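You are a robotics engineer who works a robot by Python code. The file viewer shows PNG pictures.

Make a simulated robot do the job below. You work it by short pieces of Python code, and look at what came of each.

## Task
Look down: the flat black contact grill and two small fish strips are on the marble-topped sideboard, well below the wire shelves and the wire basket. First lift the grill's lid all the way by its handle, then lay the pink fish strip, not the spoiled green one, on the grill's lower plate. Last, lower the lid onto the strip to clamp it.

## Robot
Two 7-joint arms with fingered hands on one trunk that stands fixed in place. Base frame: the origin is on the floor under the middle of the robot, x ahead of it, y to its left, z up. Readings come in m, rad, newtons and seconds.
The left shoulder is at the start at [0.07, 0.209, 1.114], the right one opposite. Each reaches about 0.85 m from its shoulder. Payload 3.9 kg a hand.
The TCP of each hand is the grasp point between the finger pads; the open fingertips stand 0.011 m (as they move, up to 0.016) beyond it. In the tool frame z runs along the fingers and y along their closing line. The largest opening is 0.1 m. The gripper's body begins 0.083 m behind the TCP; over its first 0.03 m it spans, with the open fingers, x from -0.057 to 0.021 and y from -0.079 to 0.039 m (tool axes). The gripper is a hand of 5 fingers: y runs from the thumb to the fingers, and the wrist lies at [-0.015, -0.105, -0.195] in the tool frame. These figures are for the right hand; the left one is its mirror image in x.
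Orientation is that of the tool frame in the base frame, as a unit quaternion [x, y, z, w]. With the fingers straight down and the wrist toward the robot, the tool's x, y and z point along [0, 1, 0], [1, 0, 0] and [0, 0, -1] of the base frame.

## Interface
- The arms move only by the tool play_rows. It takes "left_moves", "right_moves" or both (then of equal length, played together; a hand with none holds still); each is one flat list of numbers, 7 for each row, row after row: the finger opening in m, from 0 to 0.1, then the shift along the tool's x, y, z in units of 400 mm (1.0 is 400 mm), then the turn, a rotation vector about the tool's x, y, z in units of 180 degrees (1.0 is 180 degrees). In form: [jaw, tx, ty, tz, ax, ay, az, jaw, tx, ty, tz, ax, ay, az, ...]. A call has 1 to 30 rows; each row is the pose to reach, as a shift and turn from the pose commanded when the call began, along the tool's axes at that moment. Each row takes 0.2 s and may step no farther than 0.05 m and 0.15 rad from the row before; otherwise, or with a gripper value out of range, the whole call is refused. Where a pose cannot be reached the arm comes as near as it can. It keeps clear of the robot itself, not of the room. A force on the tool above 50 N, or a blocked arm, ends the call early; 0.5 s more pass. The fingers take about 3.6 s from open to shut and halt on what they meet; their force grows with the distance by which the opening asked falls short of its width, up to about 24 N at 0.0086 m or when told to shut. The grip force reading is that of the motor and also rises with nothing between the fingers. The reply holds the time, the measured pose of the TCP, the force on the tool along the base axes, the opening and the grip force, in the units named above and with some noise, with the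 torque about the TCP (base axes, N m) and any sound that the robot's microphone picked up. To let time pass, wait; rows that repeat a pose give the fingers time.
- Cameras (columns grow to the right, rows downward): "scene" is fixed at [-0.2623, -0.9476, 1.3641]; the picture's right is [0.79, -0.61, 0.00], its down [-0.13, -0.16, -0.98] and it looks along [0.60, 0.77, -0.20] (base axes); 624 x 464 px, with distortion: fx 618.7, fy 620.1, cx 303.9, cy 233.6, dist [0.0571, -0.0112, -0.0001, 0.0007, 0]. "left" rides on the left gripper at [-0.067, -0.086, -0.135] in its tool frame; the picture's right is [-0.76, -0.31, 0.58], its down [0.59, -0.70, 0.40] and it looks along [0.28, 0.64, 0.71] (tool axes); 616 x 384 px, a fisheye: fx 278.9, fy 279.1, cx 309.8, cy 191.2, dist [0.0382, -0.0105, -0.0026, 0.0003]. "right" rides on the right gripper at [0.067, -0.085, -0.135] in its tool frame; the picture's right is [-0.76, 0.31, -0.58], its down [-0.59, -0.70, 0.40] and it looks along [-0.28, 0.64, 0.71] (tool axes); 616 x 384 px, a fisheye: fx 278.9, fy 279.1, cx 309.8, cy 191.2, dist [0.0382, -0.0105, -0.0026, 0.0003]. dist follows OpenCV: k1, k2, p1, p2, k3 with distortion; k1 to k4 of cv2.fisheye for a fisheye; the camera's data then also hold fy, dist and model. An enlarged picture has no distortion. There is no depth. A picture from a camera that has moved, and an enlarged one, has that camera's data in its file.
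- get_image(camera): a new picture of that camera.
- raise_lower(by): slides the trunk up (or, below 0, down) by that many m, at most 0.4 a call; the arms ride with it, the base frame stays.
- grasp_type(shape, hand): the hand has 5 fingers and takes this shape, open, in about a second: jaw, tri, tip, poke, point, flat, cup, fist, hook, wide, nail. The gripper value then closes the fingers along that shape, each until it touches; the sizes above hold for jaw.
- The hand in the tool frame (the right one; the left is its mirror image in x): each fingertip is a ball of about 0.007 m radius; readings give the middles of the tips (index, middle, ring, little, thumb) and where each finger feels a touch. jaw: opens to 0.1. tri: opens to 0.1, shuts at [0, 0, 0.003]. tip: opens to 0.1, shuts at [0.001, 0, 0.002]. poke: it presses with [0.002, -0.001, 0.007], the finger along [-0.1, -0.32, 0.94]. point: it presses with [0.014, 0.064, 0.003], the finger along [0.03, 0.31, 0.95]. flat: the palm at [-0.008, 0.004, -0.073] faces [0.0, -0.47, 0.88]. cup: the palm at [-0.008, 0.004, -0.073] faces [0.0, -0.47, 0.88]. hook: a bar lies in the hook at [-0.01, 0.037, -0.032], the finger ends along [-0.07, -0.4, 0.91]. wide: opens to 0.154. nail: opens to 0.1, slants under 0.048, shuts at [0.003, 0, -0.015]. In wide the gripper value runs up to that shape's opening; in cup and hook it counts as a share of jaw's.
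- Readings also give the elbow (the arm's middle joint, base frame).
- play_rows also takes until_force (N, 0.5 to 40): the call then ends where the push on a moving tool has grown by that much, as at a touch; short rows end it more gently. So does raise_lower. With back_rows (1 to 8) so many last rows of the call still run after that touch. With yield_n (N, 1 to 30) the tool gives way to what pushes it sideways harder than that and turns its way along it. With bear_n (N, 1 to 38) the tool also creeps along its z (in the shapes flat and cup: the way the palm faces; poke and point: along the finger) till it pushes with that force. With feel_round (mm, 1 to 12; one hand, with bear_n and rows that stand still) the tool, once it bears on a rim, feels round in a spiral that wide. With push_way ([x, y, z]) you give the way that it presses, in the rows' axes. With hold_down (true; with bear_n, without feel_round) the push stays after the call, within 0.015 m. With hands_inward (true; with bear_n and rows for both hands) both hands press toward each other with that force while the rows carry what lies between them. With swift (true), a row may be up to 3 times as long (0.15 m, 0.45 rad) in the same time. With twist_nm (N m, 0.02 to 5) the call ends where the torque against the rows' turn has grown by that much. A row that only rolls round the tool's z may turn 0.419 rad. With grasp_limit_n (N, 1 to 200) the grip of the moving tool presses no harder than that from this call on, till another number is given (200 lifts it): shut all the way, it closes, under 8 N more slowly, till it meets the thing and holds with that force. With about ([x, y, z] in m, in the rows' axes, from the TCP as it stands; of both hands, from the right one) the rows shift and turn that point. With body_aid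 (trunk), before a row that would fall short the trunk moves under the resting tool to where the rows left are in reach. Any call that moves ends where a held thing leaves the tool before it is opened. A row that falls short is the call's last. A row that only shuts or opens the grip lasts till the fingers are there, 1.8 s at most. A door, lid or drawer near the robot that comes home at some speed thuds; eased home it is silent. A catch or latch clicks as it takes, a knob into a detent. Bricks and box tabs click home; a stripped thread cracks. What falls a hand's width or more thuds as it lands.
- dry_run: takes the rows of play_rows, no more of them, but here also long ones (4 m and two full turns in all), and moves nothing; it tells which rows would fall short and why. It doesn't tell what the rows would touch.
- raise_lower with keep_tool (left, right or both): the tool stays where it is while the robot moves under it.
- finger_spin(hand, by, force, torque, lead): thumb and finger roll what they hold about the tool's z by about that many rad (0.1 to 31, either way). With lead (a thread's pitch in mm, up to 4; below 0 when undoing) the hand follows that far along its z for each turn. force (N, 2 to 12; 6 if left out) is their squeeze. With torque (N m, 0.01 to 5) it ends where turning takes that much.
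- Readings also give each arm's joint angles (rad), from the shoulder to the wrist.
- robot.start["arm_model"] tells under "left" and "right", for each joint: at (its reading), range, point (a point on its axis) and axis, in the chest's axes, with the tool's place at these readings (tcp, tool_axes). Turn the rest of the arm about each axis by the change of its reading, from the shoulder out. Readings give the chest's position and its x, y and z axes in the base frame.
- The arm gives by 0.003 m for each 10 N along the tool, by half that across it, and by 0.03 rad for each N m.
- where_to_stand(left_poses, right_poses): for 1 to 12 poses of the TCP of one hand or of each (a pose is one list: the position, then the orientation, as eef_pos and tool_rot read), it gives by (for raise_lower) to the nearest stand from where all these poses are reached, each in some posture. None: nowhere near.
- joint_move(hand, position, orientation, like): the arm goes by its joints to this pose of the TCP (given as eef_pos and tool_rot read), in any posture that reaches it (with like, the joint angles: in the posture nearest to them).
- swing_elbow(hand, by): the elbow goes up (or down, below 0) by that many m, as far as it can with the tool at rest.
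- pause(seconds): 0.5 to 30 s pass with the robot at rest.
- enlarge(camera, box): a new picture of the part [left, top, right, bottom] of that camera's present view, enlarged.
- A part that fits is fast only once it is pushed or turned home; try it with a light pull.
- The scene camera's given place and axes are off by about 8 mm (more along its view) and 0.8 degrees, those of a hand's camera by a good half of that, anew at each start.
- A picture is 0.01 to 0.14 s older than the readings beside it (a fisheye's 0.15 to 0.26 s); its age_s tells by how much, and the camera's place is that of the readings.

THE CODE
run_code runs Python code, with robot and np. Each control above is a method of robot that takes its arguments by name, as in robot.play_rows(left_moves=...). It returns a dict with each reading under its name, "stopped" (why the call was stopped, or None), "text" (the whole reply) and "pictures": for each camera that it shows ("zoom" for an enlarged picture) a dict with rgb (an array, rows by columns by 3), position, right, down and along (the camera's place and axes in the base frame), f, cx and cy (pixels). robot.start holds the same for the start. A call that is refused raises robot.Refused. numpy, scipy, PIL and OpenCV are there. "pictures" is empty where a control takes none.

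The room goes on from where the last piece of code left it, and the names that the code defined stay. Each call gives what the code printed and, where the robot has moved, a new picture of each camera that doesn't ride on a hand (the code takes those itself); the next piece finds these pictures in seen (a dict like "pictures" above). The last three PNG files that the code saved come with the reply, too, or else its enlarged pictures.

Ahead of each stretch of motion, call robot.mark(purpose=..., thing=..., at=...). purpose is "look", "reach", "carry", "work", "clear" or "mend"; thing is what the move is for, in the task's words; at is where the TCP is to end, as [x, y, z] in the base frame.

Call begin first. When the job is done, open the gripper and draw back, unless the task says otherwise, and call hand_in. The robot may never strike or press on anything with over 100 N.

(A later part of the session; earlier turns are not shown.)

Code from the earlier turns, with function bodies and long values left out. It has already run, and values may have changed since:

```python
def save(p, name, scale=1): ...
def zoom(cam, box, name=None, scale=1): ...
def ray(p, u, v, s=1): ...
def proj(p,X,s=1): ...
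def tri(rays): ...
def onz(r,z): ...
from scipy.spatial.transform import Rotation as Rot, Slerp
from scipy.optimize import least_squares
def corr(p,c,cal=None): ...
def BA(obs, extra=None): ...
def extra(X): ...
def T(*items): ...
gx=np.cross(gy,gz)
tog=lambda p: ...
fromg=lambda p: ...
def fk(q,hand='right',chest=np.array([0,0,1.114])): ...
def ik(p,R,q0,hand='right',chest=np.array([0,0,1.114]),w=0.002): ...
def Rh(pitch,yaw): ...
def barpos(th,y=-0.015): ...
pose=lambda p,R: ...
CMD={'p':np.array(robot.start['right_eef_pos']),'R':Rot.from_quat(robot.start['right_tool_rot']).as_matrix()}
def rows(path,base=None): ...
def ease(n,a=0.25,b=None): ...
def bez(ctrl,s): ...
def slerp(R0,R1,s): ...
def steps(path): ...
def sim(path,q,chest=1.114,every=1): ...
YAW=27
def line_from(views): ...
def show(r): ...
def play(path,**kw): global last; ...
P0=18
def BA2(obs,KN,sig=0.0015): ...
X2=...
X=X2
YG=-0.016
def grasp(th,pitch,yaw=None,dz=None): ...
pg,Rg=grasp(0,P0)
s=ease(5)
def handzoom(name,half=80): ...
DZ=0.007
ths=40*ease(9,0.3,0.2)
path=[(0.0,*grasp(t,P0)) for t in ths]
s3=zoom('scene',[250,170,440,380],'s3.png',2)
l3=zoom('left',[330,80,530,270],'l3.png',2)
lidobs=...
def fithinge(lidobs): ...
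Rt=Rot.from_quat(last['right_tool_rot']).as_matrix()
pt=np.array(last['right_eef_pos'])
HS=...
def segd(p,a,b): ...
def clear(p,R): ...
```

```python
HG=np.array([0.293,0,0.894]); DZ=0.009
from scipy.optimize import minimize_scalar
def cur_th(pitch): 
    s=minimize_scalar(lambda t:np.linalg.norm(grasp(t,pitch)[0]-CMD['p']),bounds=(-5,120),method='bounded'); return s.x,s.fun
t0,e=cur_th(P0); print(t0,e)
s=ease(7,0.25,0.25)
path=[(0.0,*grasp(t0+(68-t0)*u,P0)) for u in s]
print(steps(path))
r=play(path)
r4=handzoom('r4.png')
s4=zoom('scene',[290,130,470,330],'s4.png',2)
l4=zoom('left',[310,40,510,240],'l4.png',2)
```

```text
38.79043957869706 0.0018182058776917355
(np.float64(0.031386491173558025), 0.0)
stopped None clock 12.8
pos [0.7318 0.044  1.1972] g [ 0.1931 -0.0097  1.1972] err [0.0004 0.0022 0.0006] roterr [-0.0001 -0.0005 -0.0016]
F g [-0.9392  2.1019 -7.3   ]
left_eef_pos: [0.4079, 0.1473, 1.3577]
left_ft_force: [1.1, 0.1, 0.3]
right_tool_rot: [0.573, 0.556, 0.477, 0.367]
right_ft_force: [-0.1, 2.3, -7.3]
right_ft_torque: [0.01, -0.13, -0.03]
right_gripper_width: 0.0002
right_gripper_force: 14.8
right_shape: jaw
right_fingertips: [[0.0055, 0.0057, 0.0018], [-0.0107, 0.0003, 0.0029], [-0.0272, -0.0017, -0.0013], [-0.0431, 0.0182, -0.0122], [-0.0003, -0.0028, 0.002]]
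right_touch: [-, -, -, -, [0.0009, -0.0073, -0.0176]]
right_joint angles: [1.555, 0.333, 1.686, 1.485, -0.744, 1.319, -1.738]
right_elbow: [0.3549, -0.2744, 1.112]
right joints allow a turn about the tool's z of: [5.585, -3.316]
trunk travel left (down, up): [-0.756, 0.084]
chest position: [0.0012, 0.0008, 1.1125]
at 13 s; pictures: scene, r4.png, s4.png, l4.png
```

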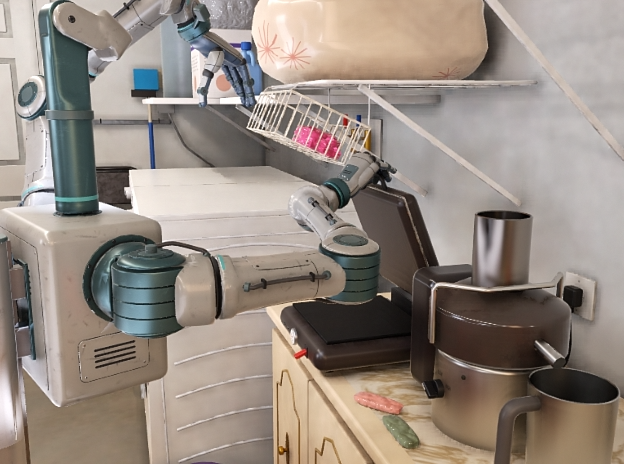

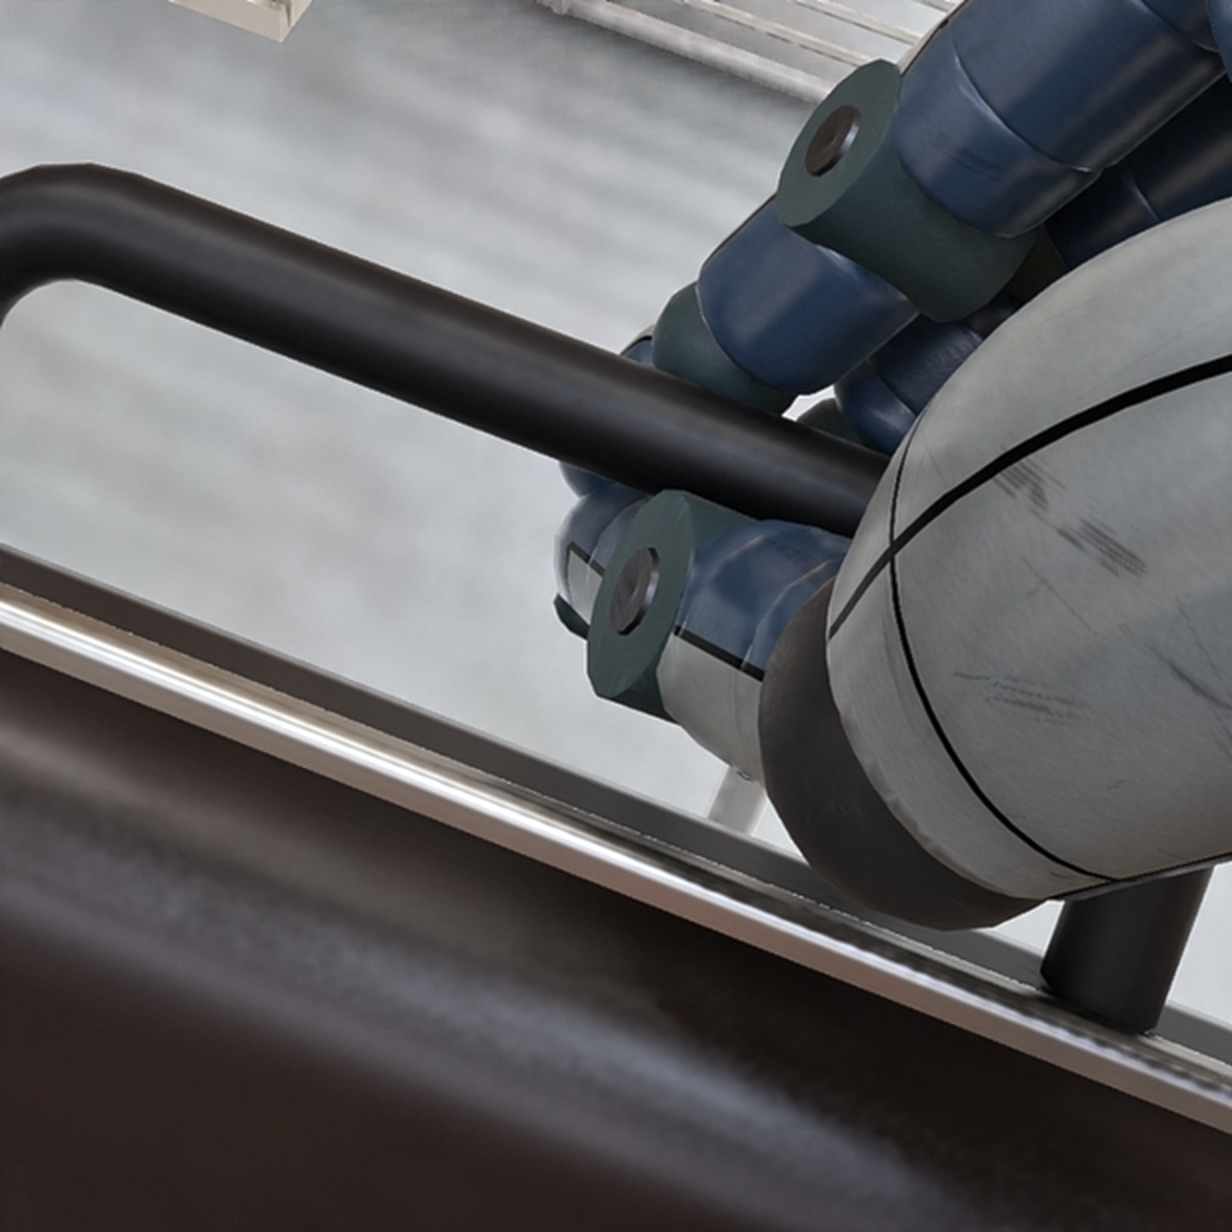

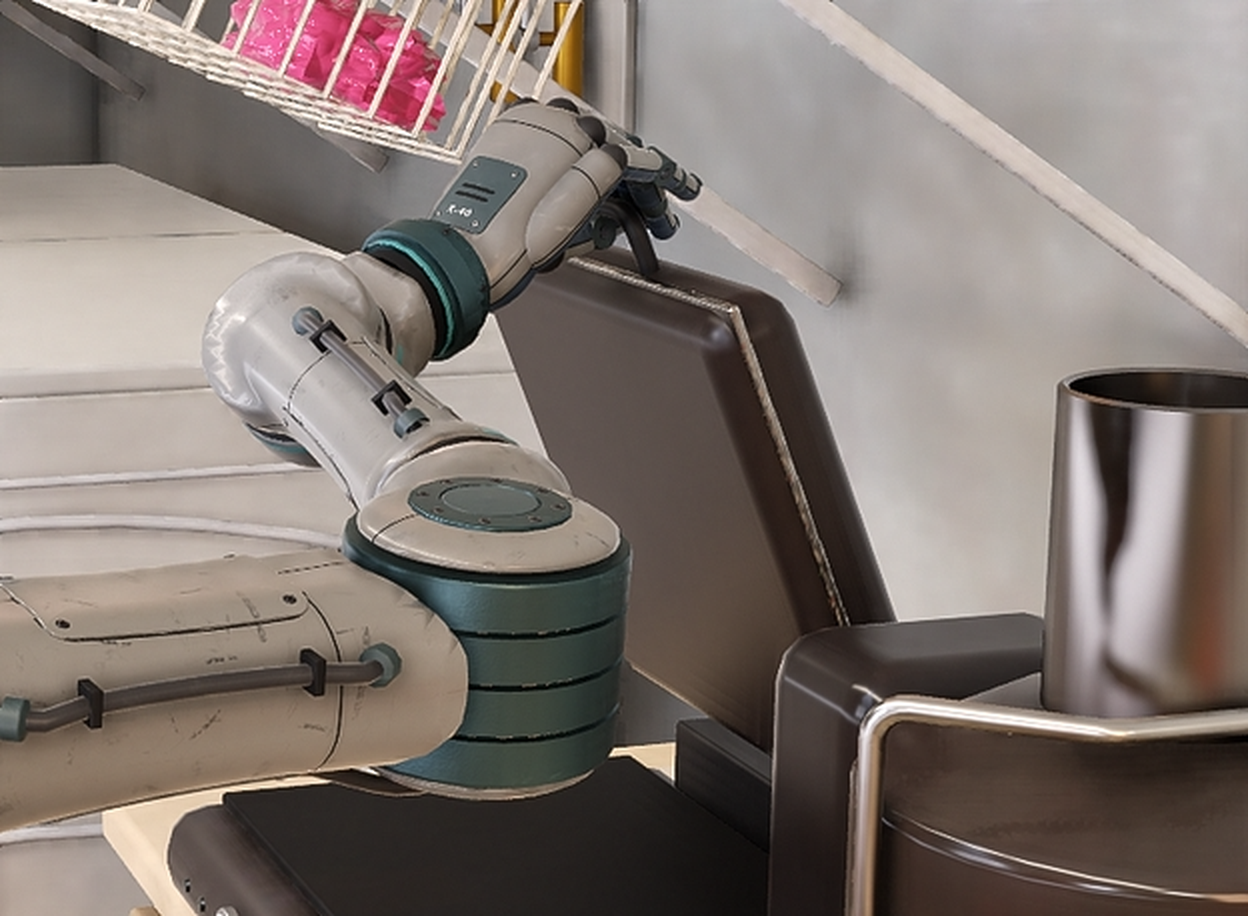

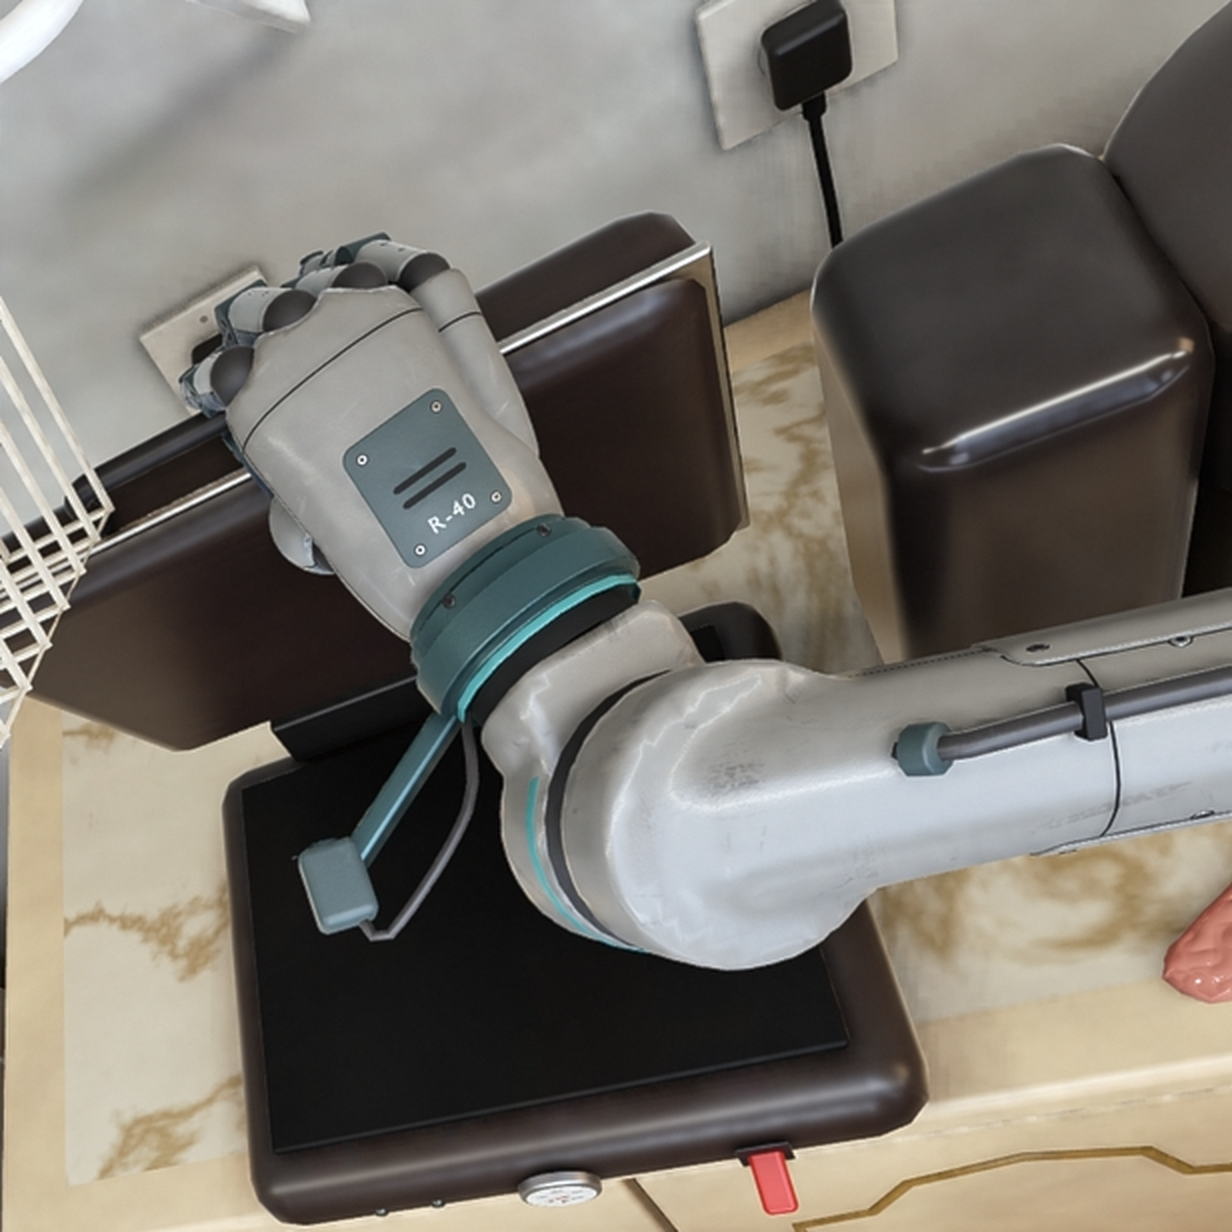

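```python
lidobs.append([('rimFR','scene',s4,737,308),('rimFR','left',l4,709,244),('rimBR','left',l4,749,524),('hR','scene',s4,649,274)])
print(fithinge(lidobs))
x,_=fithinge(lidobs)
HG=np.array([x[0],0,x[1]])
Rt=Rot.from_quat(last['right_tool_rot']).as_matrix(); pt=np.array(last['right_eef_pos'])
for y in (-0.01,-0.018,-0.03): print((barpos(x[3],y)-pt)@Rt)
for n,a,b in [('plFL',(226,793),(274,1148)),('plBL',(631,757),(243,790)),('blockL',(678,722),(272,728))]:
    xx,e=T(('scene',s4,*a),('left',l4,*b)); print(n,tog(xx),e)
OFF=(barpos(x[3],-0.02)-CMD['p'])@CMD['R']; print('OFF',OFF)
def grasp2(th,pitch,yaw=YAW,off=None):
    R=Rh(pitch,yaw); return barpos(th,-0.02)-R@(OFF if off is None else off),R
for th in (70,75,80,85,90,95,100):
    print(th,tog(barpos(th)),[clear(*grasp2(th,pp)) for pp in (10,18,26)])
for pp in (18,26):
    print(robot.dry_run(right_moves=rows([(0,*grasp2(t,pp)) for t in (70,75,80,85,88,90,92,95,100)]))['text'])
```

```text
(array([ 0.2886,  0.8992, 39.5809, 68.5479]), array([ 2.6, -0.8, -0. , -0.2, -0.1, -1.2,  1. ,  4.4,  0.3,  5.7, -1. ,
       -0.5,  1.4,  0.7, -0.2,  1. , -1.4,  1.5, -0.9, -4.6,  1.3, -0.8]))
[ 0.0052 -0.0016 -0.0107]
[-0.002  -0.0016 -0.0144]
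[-0.0127 -0.0017 -0.0198]
plFL [0.035  0.1344 0.8684] [2.2, 2.2]
plBL [0.2727 0.1353 0.8661] [1.6, 1.6]
blockL [0.2857 0.1005 0.8963] [2.5, 2.5]
OFF [-0.0015 -0.0012 -0.0148]
70 [ 0.1889 -0.015   1.2019] [(np.float64(0.039), 4, np.float64(0.083), 5), (np.float64(0.04), 4, np.float64(0.08), 5), (np.float64(0.041), 4, np.float64(0.078), 5)]
75 [ 0.2156 -0.015   1.2095] [(np.float64(0.048), 4, np.float64(0.062), 5), (np.float64(0.049), 10, np.float64(0.059), 5), (np.float64(0.047), 10, np.float64(0.057), 5)]
80 [ 0.243  -0.015   1.2147] [(np.float64(0.056), 7, np.float64(0.043), 5), (np.float64(0.055), 11, np.float64(0.04), 5), (np.float64(0.039), 11, np.float64(0.038), 5)]
85 [ 0.2706 -0.015   1.2174] [(np.float64(0.058), 11, np.float64(0.025), 5), (np.float64(0.044), 11, np.float64(0.023), 5), (np.float64(0.031), 11, np.float64(0.02), 5)]
90 [ 0.2984 -0.015   1.2178] [(np.float64(0.05), 11, np.float64(0.01), 5), (np.float64(0.036), 11, np.float64(0.007), 5), (np.float64(0.025), 11, np.float64(0.005), 5)]
95 [ 0.3262 -0.015   1.2157] [(np.float64(0.051), 11, np.float64(-0.003), 5), (np.float64(0.034), 11, np.float64(-0.005), 5), (np.float64(0.023), 11, np.float64(-0.007), 5)]
100 [ 0.3536 -0.015   1.2113] [(np.float64(0.063), 11, np.float64(-0.012), 5), (np.float64(0.044), 11, np.float64(-0.013), 5), (np.float64(0.031), 11, np.float64(-0.013), 5)]
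right hand would fall short: row 9 (row 9: the arm is stretched; short by 0.003 m and 0.0 rad; the last pose is in reach with the trunk moved by 0.05 m; with body_aid the robot looks for a place from which the rows are in reach)
right fingertips at the last pose, as now bent (base frame): [[0.895, -0.016, 1.214], [0.895, -0.031, 1.206], [0.892, -0.047, 1.203], [0.889, -0.067, 1.223], [0.893, -0.02, 1.205]]
every row is in reach
right fingertips at the last pose, as now bent (base frame): [[0.895, -0.016, 1.213], [0.895, -0.031, 1.204], [0.891, -0.047, 1.2], [0.89, -0.067, 1.219], [0.892, -0.02, 1.204]]
at 13 s; pictures: scene
```

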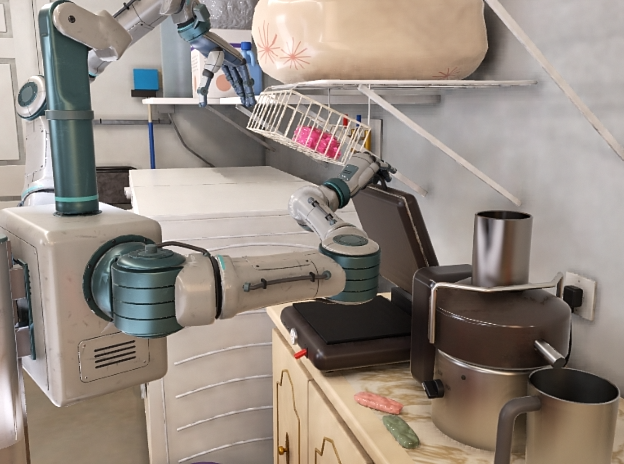

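```python
lidobs[1]=[o for o in lidobs[1] if o[0]!='rimBR']
x,res=fithinge(lidobs); print(x,res)
HG=np.array([x[0],0,x[1]]); t0=x[3]
OFF=(barpos(t0,-0.02)-CMD['p'])@CMD['R']; print('OFF',OFF)
OFF[1]+=0.001
ths=np.linspace(t0,87,9)[1:]
path=[(0.0,*grasp2(t,P0)) for t in ths]
cl=[clear(p,R) for _,p,R in path]; print(cl[-1],steps(path))
assert abs(x[0]-0.293)<0.006 and abs(x[1]-0.895)<0.005 and cl[-1][2]>0.004
r=play(path,until_force=7)
r5=handzoom('r5.png')
s5=zoom('scene',[330,110,490,300],'s5.png',2)
l5=zoom('left',[300,20,500,240],'l5.png',2)
```

```text
[ 0.2956  0.8952 38.3863 66.7618] [ 2.8  0.4  0.1  0.4 -0.1 -1.2 -0.5 -0.2 -1.4  1.8 -0.9 -0.5  1.9  1.1
 -0.5  0.4 -1.4  1.2  0.8 -1.7]
OFF [-0.0008 -0.0012 -0.0162]
(np.float64(0.036), 11, np.float64(0.009), 5) (np.float64(0.014388745133790529), 0.0)
stopped stopped in row 1 (right hand): the held thing left the tool; the commanded pose is now the measured one clock 14.3
pos [0.7445 0.0385 1.1992] g [ 0.2069 -0.0102  1.1992] err [0. 0. 0.] roterr [0. 0. 0.]
F g [-2.0979  0.1379 -5.4   ]
left_eef_pos: [0.4075, 0.1456, 1.3577]
left_ft_force: [0.5, 0.0, 0.2]
right_tool_rot: [0.572, 0.556, 0.478, 0.367]
right_ft_force: [-1.9, 0.9, -5.4]
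right_ft_torque: [0.03, -0.09, 0.0]
right_gripper_width: 0.0002
right_gripper_force: 14.7
right_shape: jaw
right_fingertips: [[0.0065, 0.007, 0.0018], [-0.0107, 0.0003, 0.0029], [-0.0272, -0.0017, -0.0013], [-0.0431, 0.0182, -0.0122], [-0.0004, -0.0018, 0.0018]]
right_touch: [-, -, -, -, [0.0006, -0.0064, -0.018]]
right_joint angles: [1.562, 0.325, 1.686, 1.436, -0.73, 1.274, -1.709]
right_elbow: [0.3522, -0.2733, 1.1158]
right joints allow a turn about the tool's z of: [5.585, -3.491]
trunk travel left (down, up): [-0.755, 0.085]
chest position: [0.0005, -0.0004, 1.1133]
stopped in row 1 (right hand): the held thing left the tool; the commanded pose is now the measured one
at 14 s; pictures: scene, r5.png, s5.png, l5.png
```

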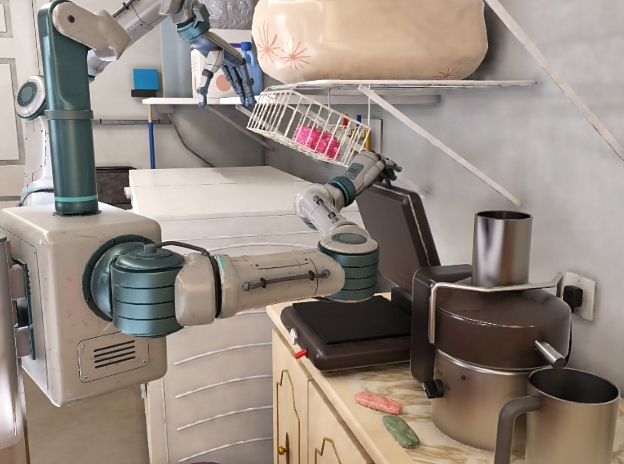

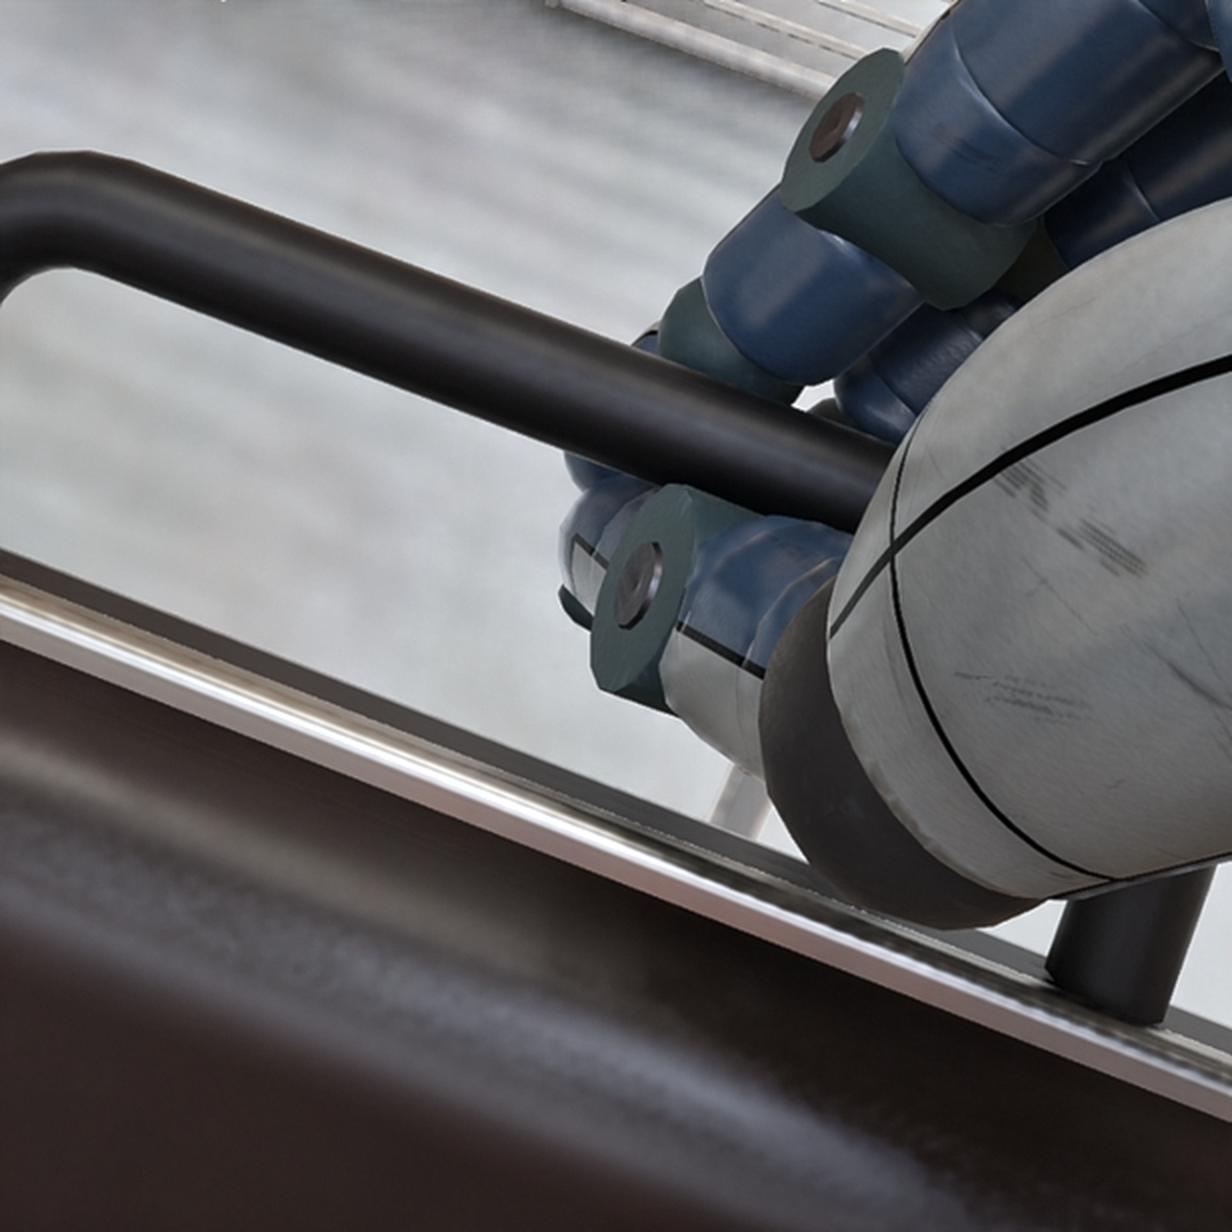

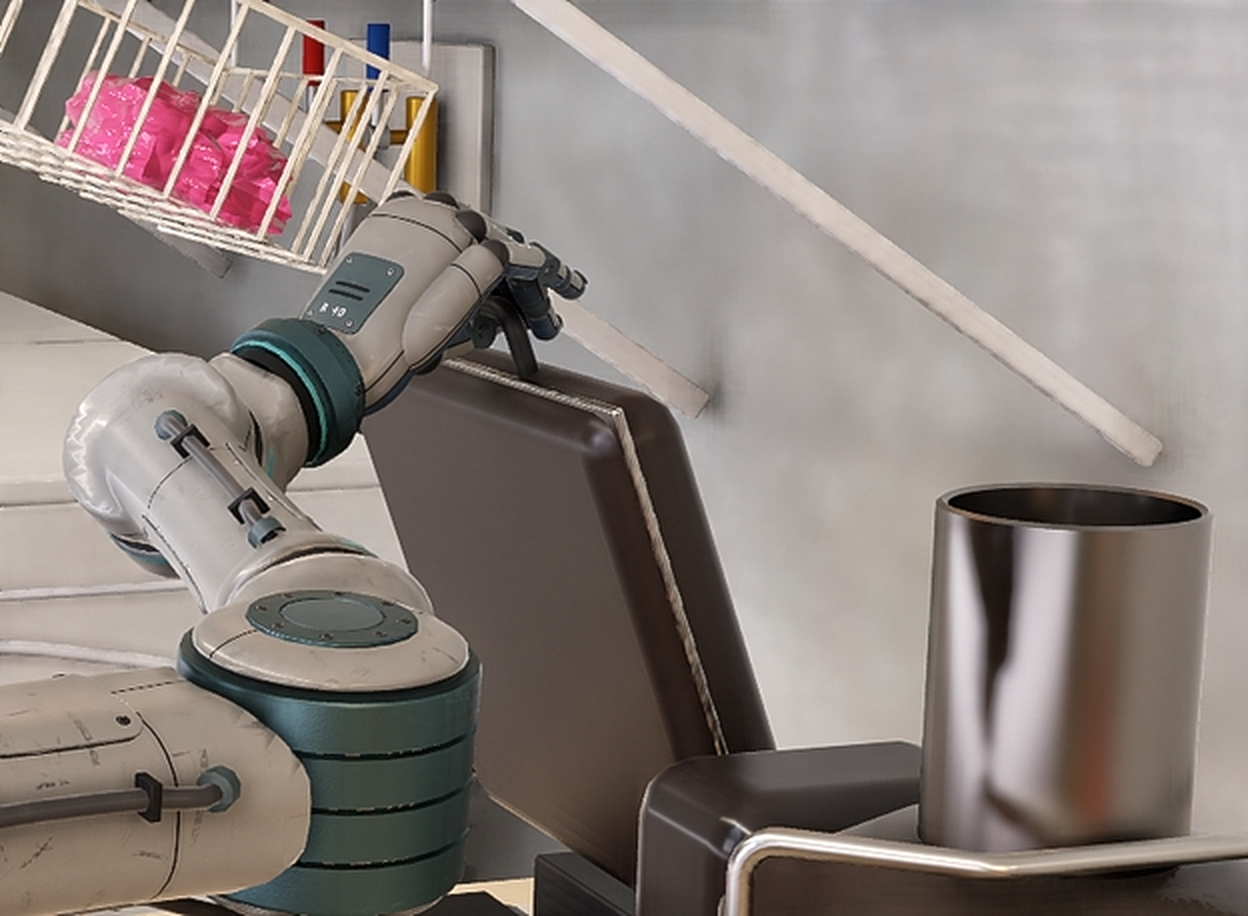

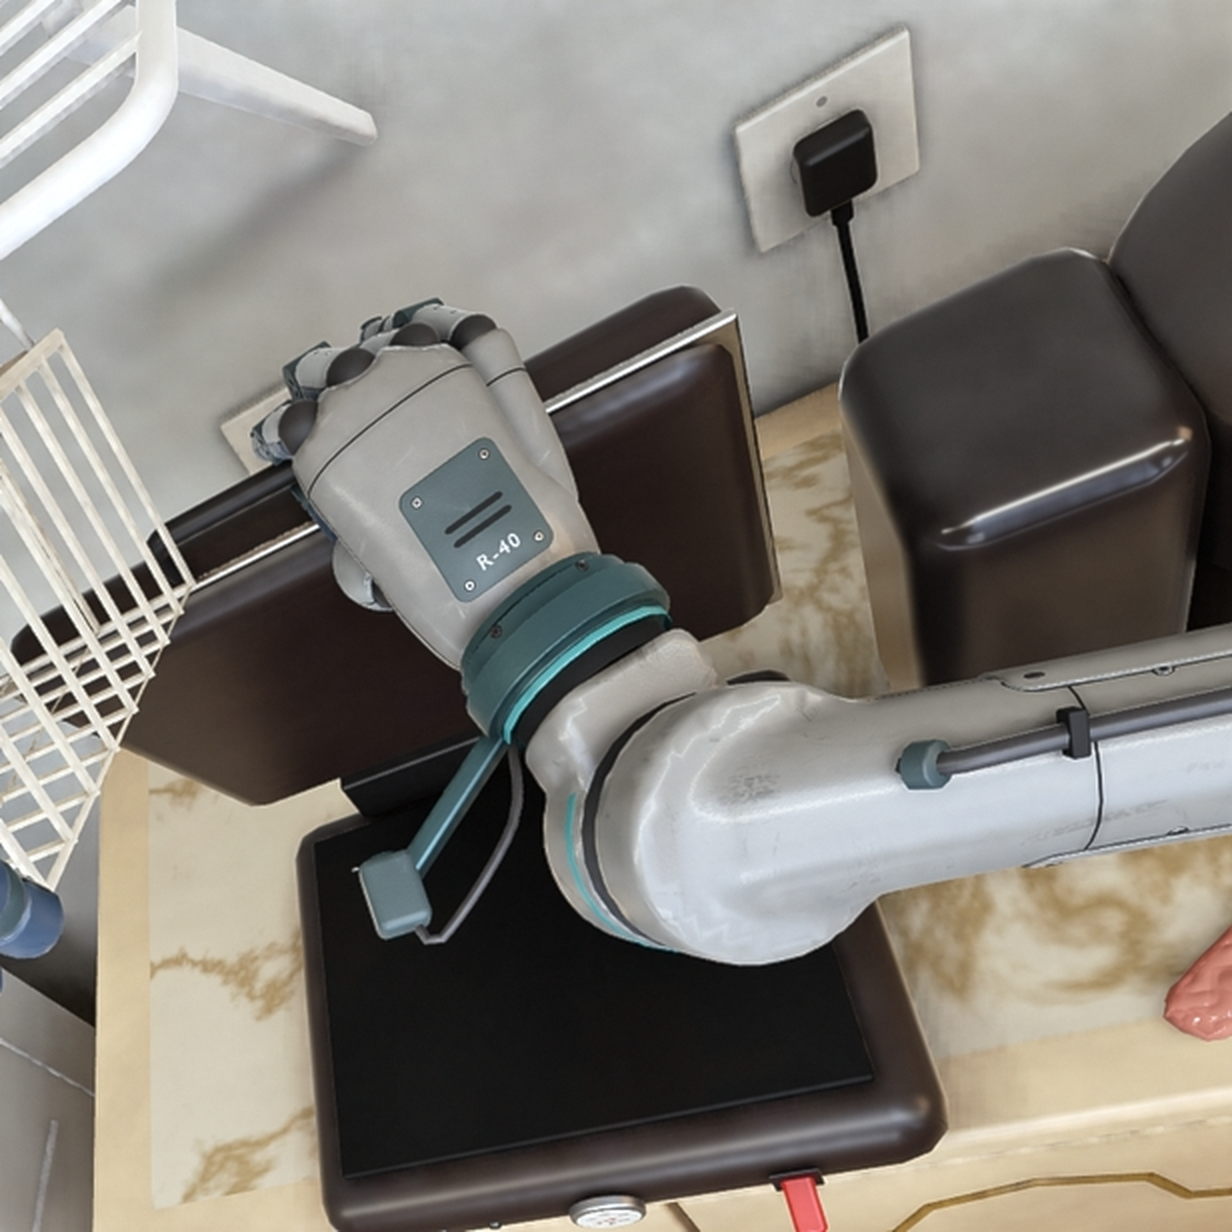

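```python
def cur_th2(pitch): 
    s=minimize_scalar(lambda t:np.linalg.norm(grasp2(t,pitch)[0]-CMD['p']),bounds=(-5,120),method='bounded'); return s.x,s.fun
t0,e=cur_th2(P0); print(t0,e)
ths=np.linspace(t0,87,8)[1:]
path=[(0.0,*grasp2(t,P0)) for t in ths]
r=play(path,until_force=7)
r5=handzoom('r5.png')
s5=zoom('scene',[330,110,490,300],'s5.png',2)
l5=zoom('left',[300,20,500,240],'l5.png',2)
```

```text
69.24008388368094 0.002150238479634872
stopped None clock 18.8
pos [ 0.8321 -0.0004  1.2187] g [ 0.3027 -0.0141  1.2187] err [-0.0037 -0.0009  0.0018] roterr [-0.0051  0.0009 -0.0011]
F g [-2.526  -0.1391 -2.2   ]
left_eef_pos: [0.407, 0.1457, 1.3578]
left_ft_force: [0.5, -0.5, -0.6]
right_tool_rot: [0.572, 0.555, 0.479, 0.368]
right_ft_force: [-2.4, 0.8, -2.2]
right_ft_torque: [0.02, -0.08, -0.05]
right_gripper_width: 0.0002
right_gripper_force: 3.5
right_shape: jaw
right_fingertips: [[0.006, 0.0098, 0.0032], [-0.012, 0.0011, 0.0035], [-0.0266, 0.0007, -0.0001], [-0.0432, 0.0195, -0.0119], [0.0011, -0.0028, 0.0036]]
right_touch: [-, -, -, -, [0.0016, -0.0199, -0.0478]]
right_joint angles: [1.588, 0.201, 1.723, 0.981, -0.689, 0.89, -1.471]
right_elbow: [0.3576, -0.2353, 1.1215]
right joints allow a turn about the tool's z of: [1.047, -1.745]
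trunk travel left (down, up): [-0.755, 0.085]
chest position: [0.0001, 0.0001, 1.1159]
at 19 s; pictures: scene, r5.png, s5.png, l5.png
```

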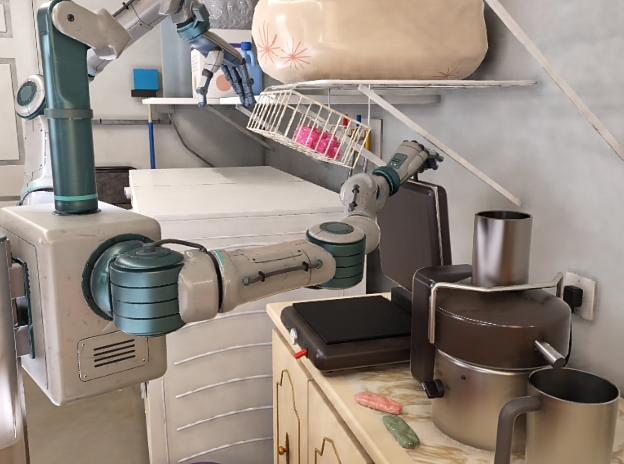

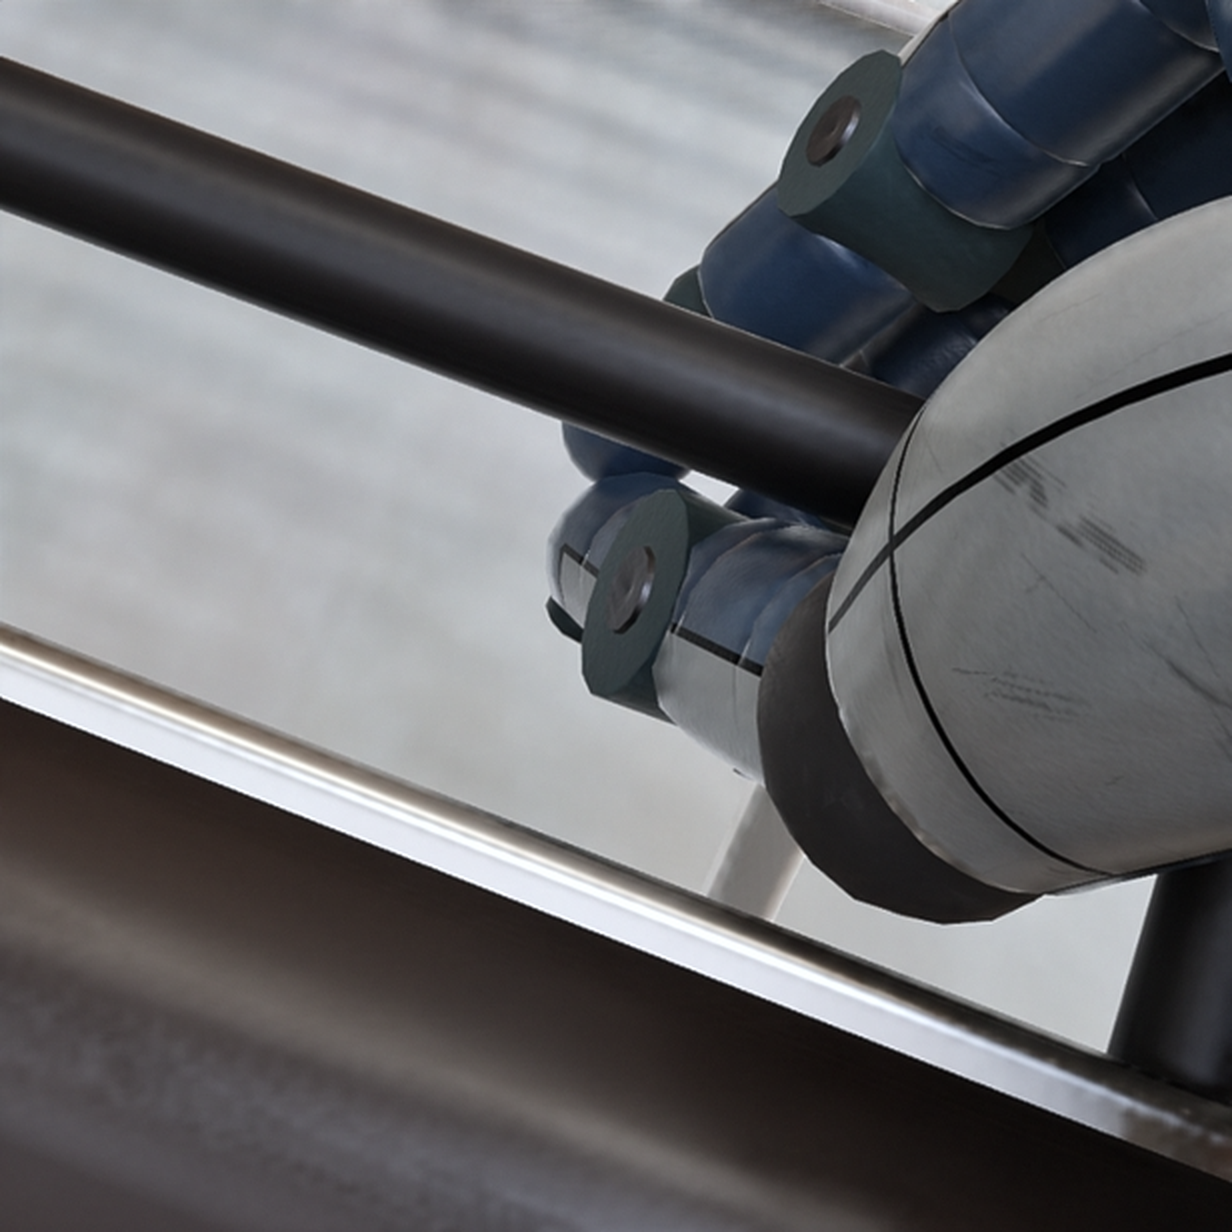

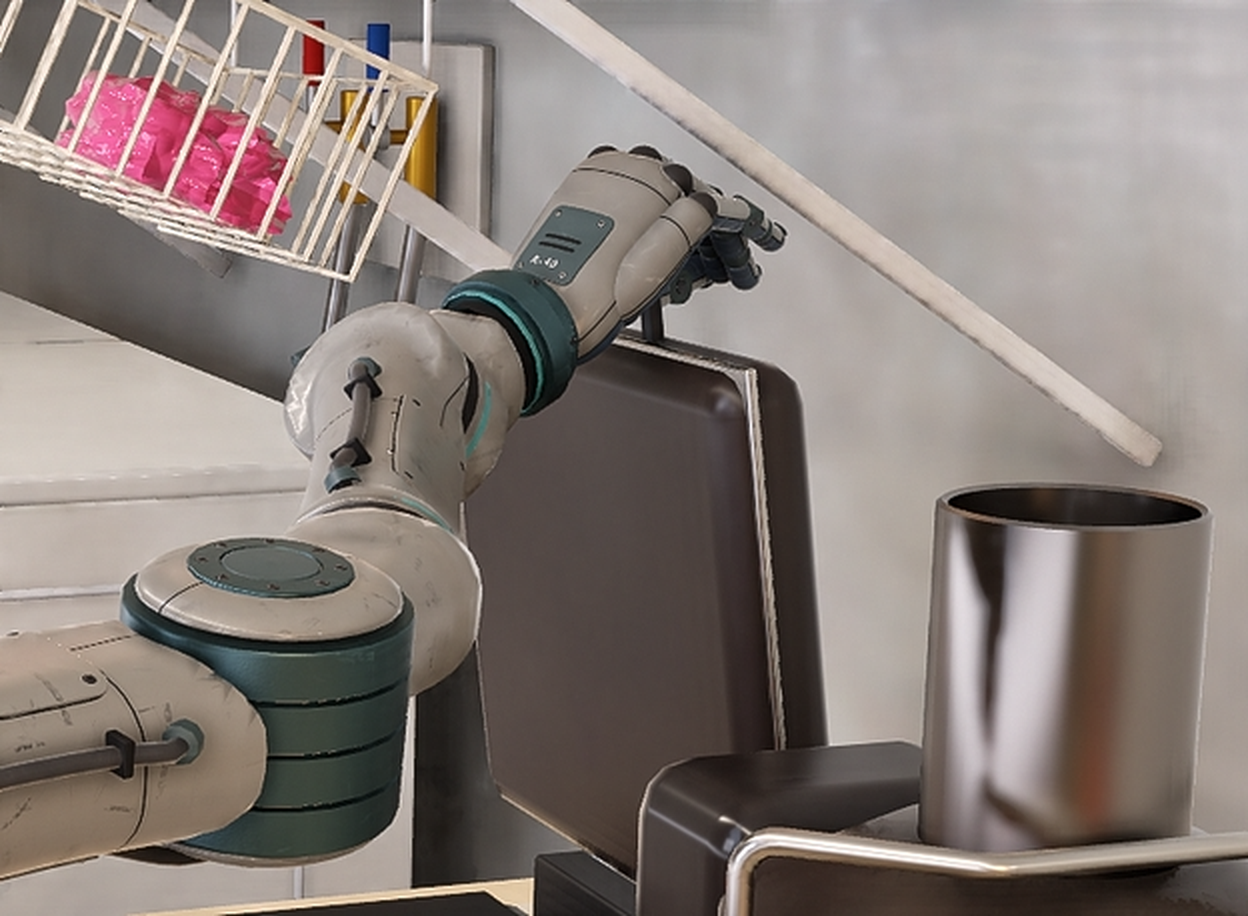

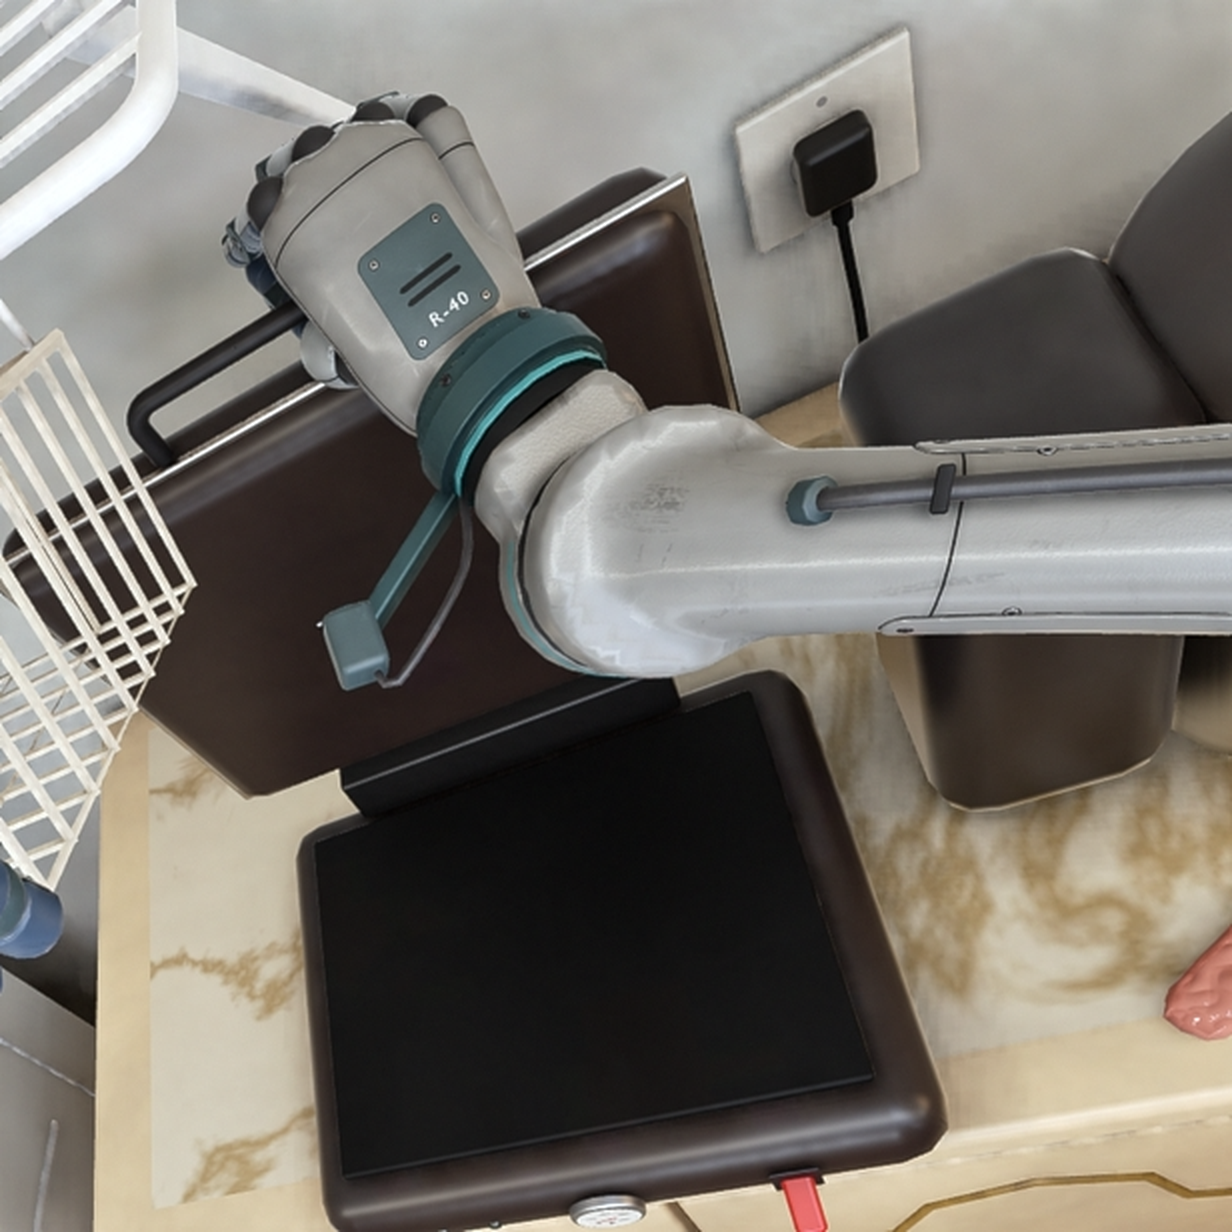

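```python
lidobs.append([('rimFR','scene',s5,752,372),('rimFR','left',l5,685,175),('hR','scene',s5,652,338),('hL','left',l5,160,462)])
x,res=fithinge(lidobs); print(x,res)
HG=np.array([x[0],0,x[1]]); thL=x[-1]
Rt=Rot.from_quat(last['right_tool_rot']).as_matrix(); pt=np.array(last['right_eef_pos'])
print(tog(barpos(thL)),(barpos(thL,-0.033)-pt)@Rt, tog(CMD['p']))
def pushpose(th,pitch=P0):
    R=Rh(pitch,YAW)
    g=tog(barpos(th,-0.036))+np.array([-0.012,0,-0.003])
    return fromg(g)-R@np.array([-0.027,0.007,0]),R
for th in (thL,85,90,95,97,100): print(th,tog(pushpose(th)[0]),clear(*pushpose(th)))
print(robot.dry_run(right_moves=rows([(0,*pushpose(t)) for t in (80,85,88,90,92,95,97,100)]))['text'])
```

```text
[ 0.2955  0.8951 38.3949 66.7801 80.9125] [ 2.8  0.4  0.1  0.4 -0.1 -1.2 -0.4 -0.2 -1.3  1.8 -0.8 -0.4  1.9  1.1
 -0.5  0.5 -1.4  1.3  0.9 -1.6 -0.6 -0.8 -0.1 -0.3 -0.2 -0.3  2.8 -0.6]
[ 0.2578 -0.015   1.2187] [ 0.0026 -0.0136 -0.0467] [ 0.3058 -0.0119  1.2169]
80.91245277448319 [ 0.232  -0.0119  1.2129] (np.float64(0.048), 10, np.float64(0.052), 5)
85 [ 0.2551 -0.0119  1.2147] (np.float64(0.053), 11, np.float64(0.038), 5)
90 [ 0.2836 -0.0119  1.2148] (np.float64(0.044), 11, np.float64(0.022), 5)
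95 [ 0.3119 -0.0119  1.2123] (np.float64(0.037), 11, np.float64(0.009), 5)
97 [ 0.3231 -0.0119  1.2106] (np.float64(0.036), 11, np.float64(0.004), 5)
100 [ 0.3399 -0.0119  1.2074] (np.float64(0.037), 11, np.float64(-0.002), 5)
every row is in reach
right fingertips at the last pose, as now bent (base frame): [[0.871, -0.007, 1.217], [0.871, -0.023, 1.206], [0.868, -0.039, 1.204], [0.863, -0.059, 1.223], [0.868, -0.011, 1.205]]
at 19 s; pictures: scene
```

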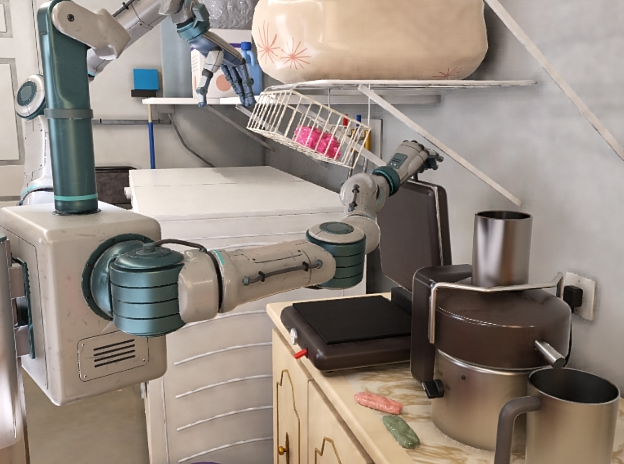

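```python
p_=CMD['p'].copy(); R_=CMD['R'].copy()
path=[(0.0,p_+gx*0.003*k,R_) for k in (1,2,3)]
r=play(path,until_force=5)
r6=handzoom('r6.png')
s6=zoom('scene',[330,110,490,300],'s6.png',2)
```

```text
stopped None clock 19.8
pos [ 0.8421 -0.0033  1.2166] g [ 0.313  -0.0131  1.2166] err [-0.0021 -0.0005 -0.0003] roterr [-0.0012 -0.0016 -0.0026]
F g [-2.0784  0.3606 -2.2   ]
left_eef_pos: [0.408, 0.1468, 1.3571]
left_ft_force: [-0.4, 1.2, -0.3]
right_tool_rot: [0.573, 0.556, 0.477, 0.368]
right_ft_force: [-1.8, 1.1, -2.2]
right_ft_torque: [0.03, -0.08, -0.04]
right_gripper_width: 0.0002
right_gripper_force: 2.7
right_shape: jaw
right_fingertips: [[0.006, 0.0098, 0.0032], [-0.012, 0.0011, 0.0035], [-0.0266, 0.0007, -0.0001], [-0.0432, 0.0195, -0.0119], [0.0011, -0.0028, 0.0036]]
right_touch: [-, -, -, -, [0.0021, -0.0194, -0.0528]]
right_joint angles: [1.592, 0.173, 1.721, 0.911, -0.698, 0.845, -1.428]
right_elbow: [0.3591, -0.228, 1.1235]
right joints allow a turn about the tool's z of: [0.873, -1.571]
trunk travel left (down, up): [-0.755, 0.085]
chest position: [-0.0, -0.0, 1.1159]
at 20 s; pictures: scene, r6.png, s6.png
```

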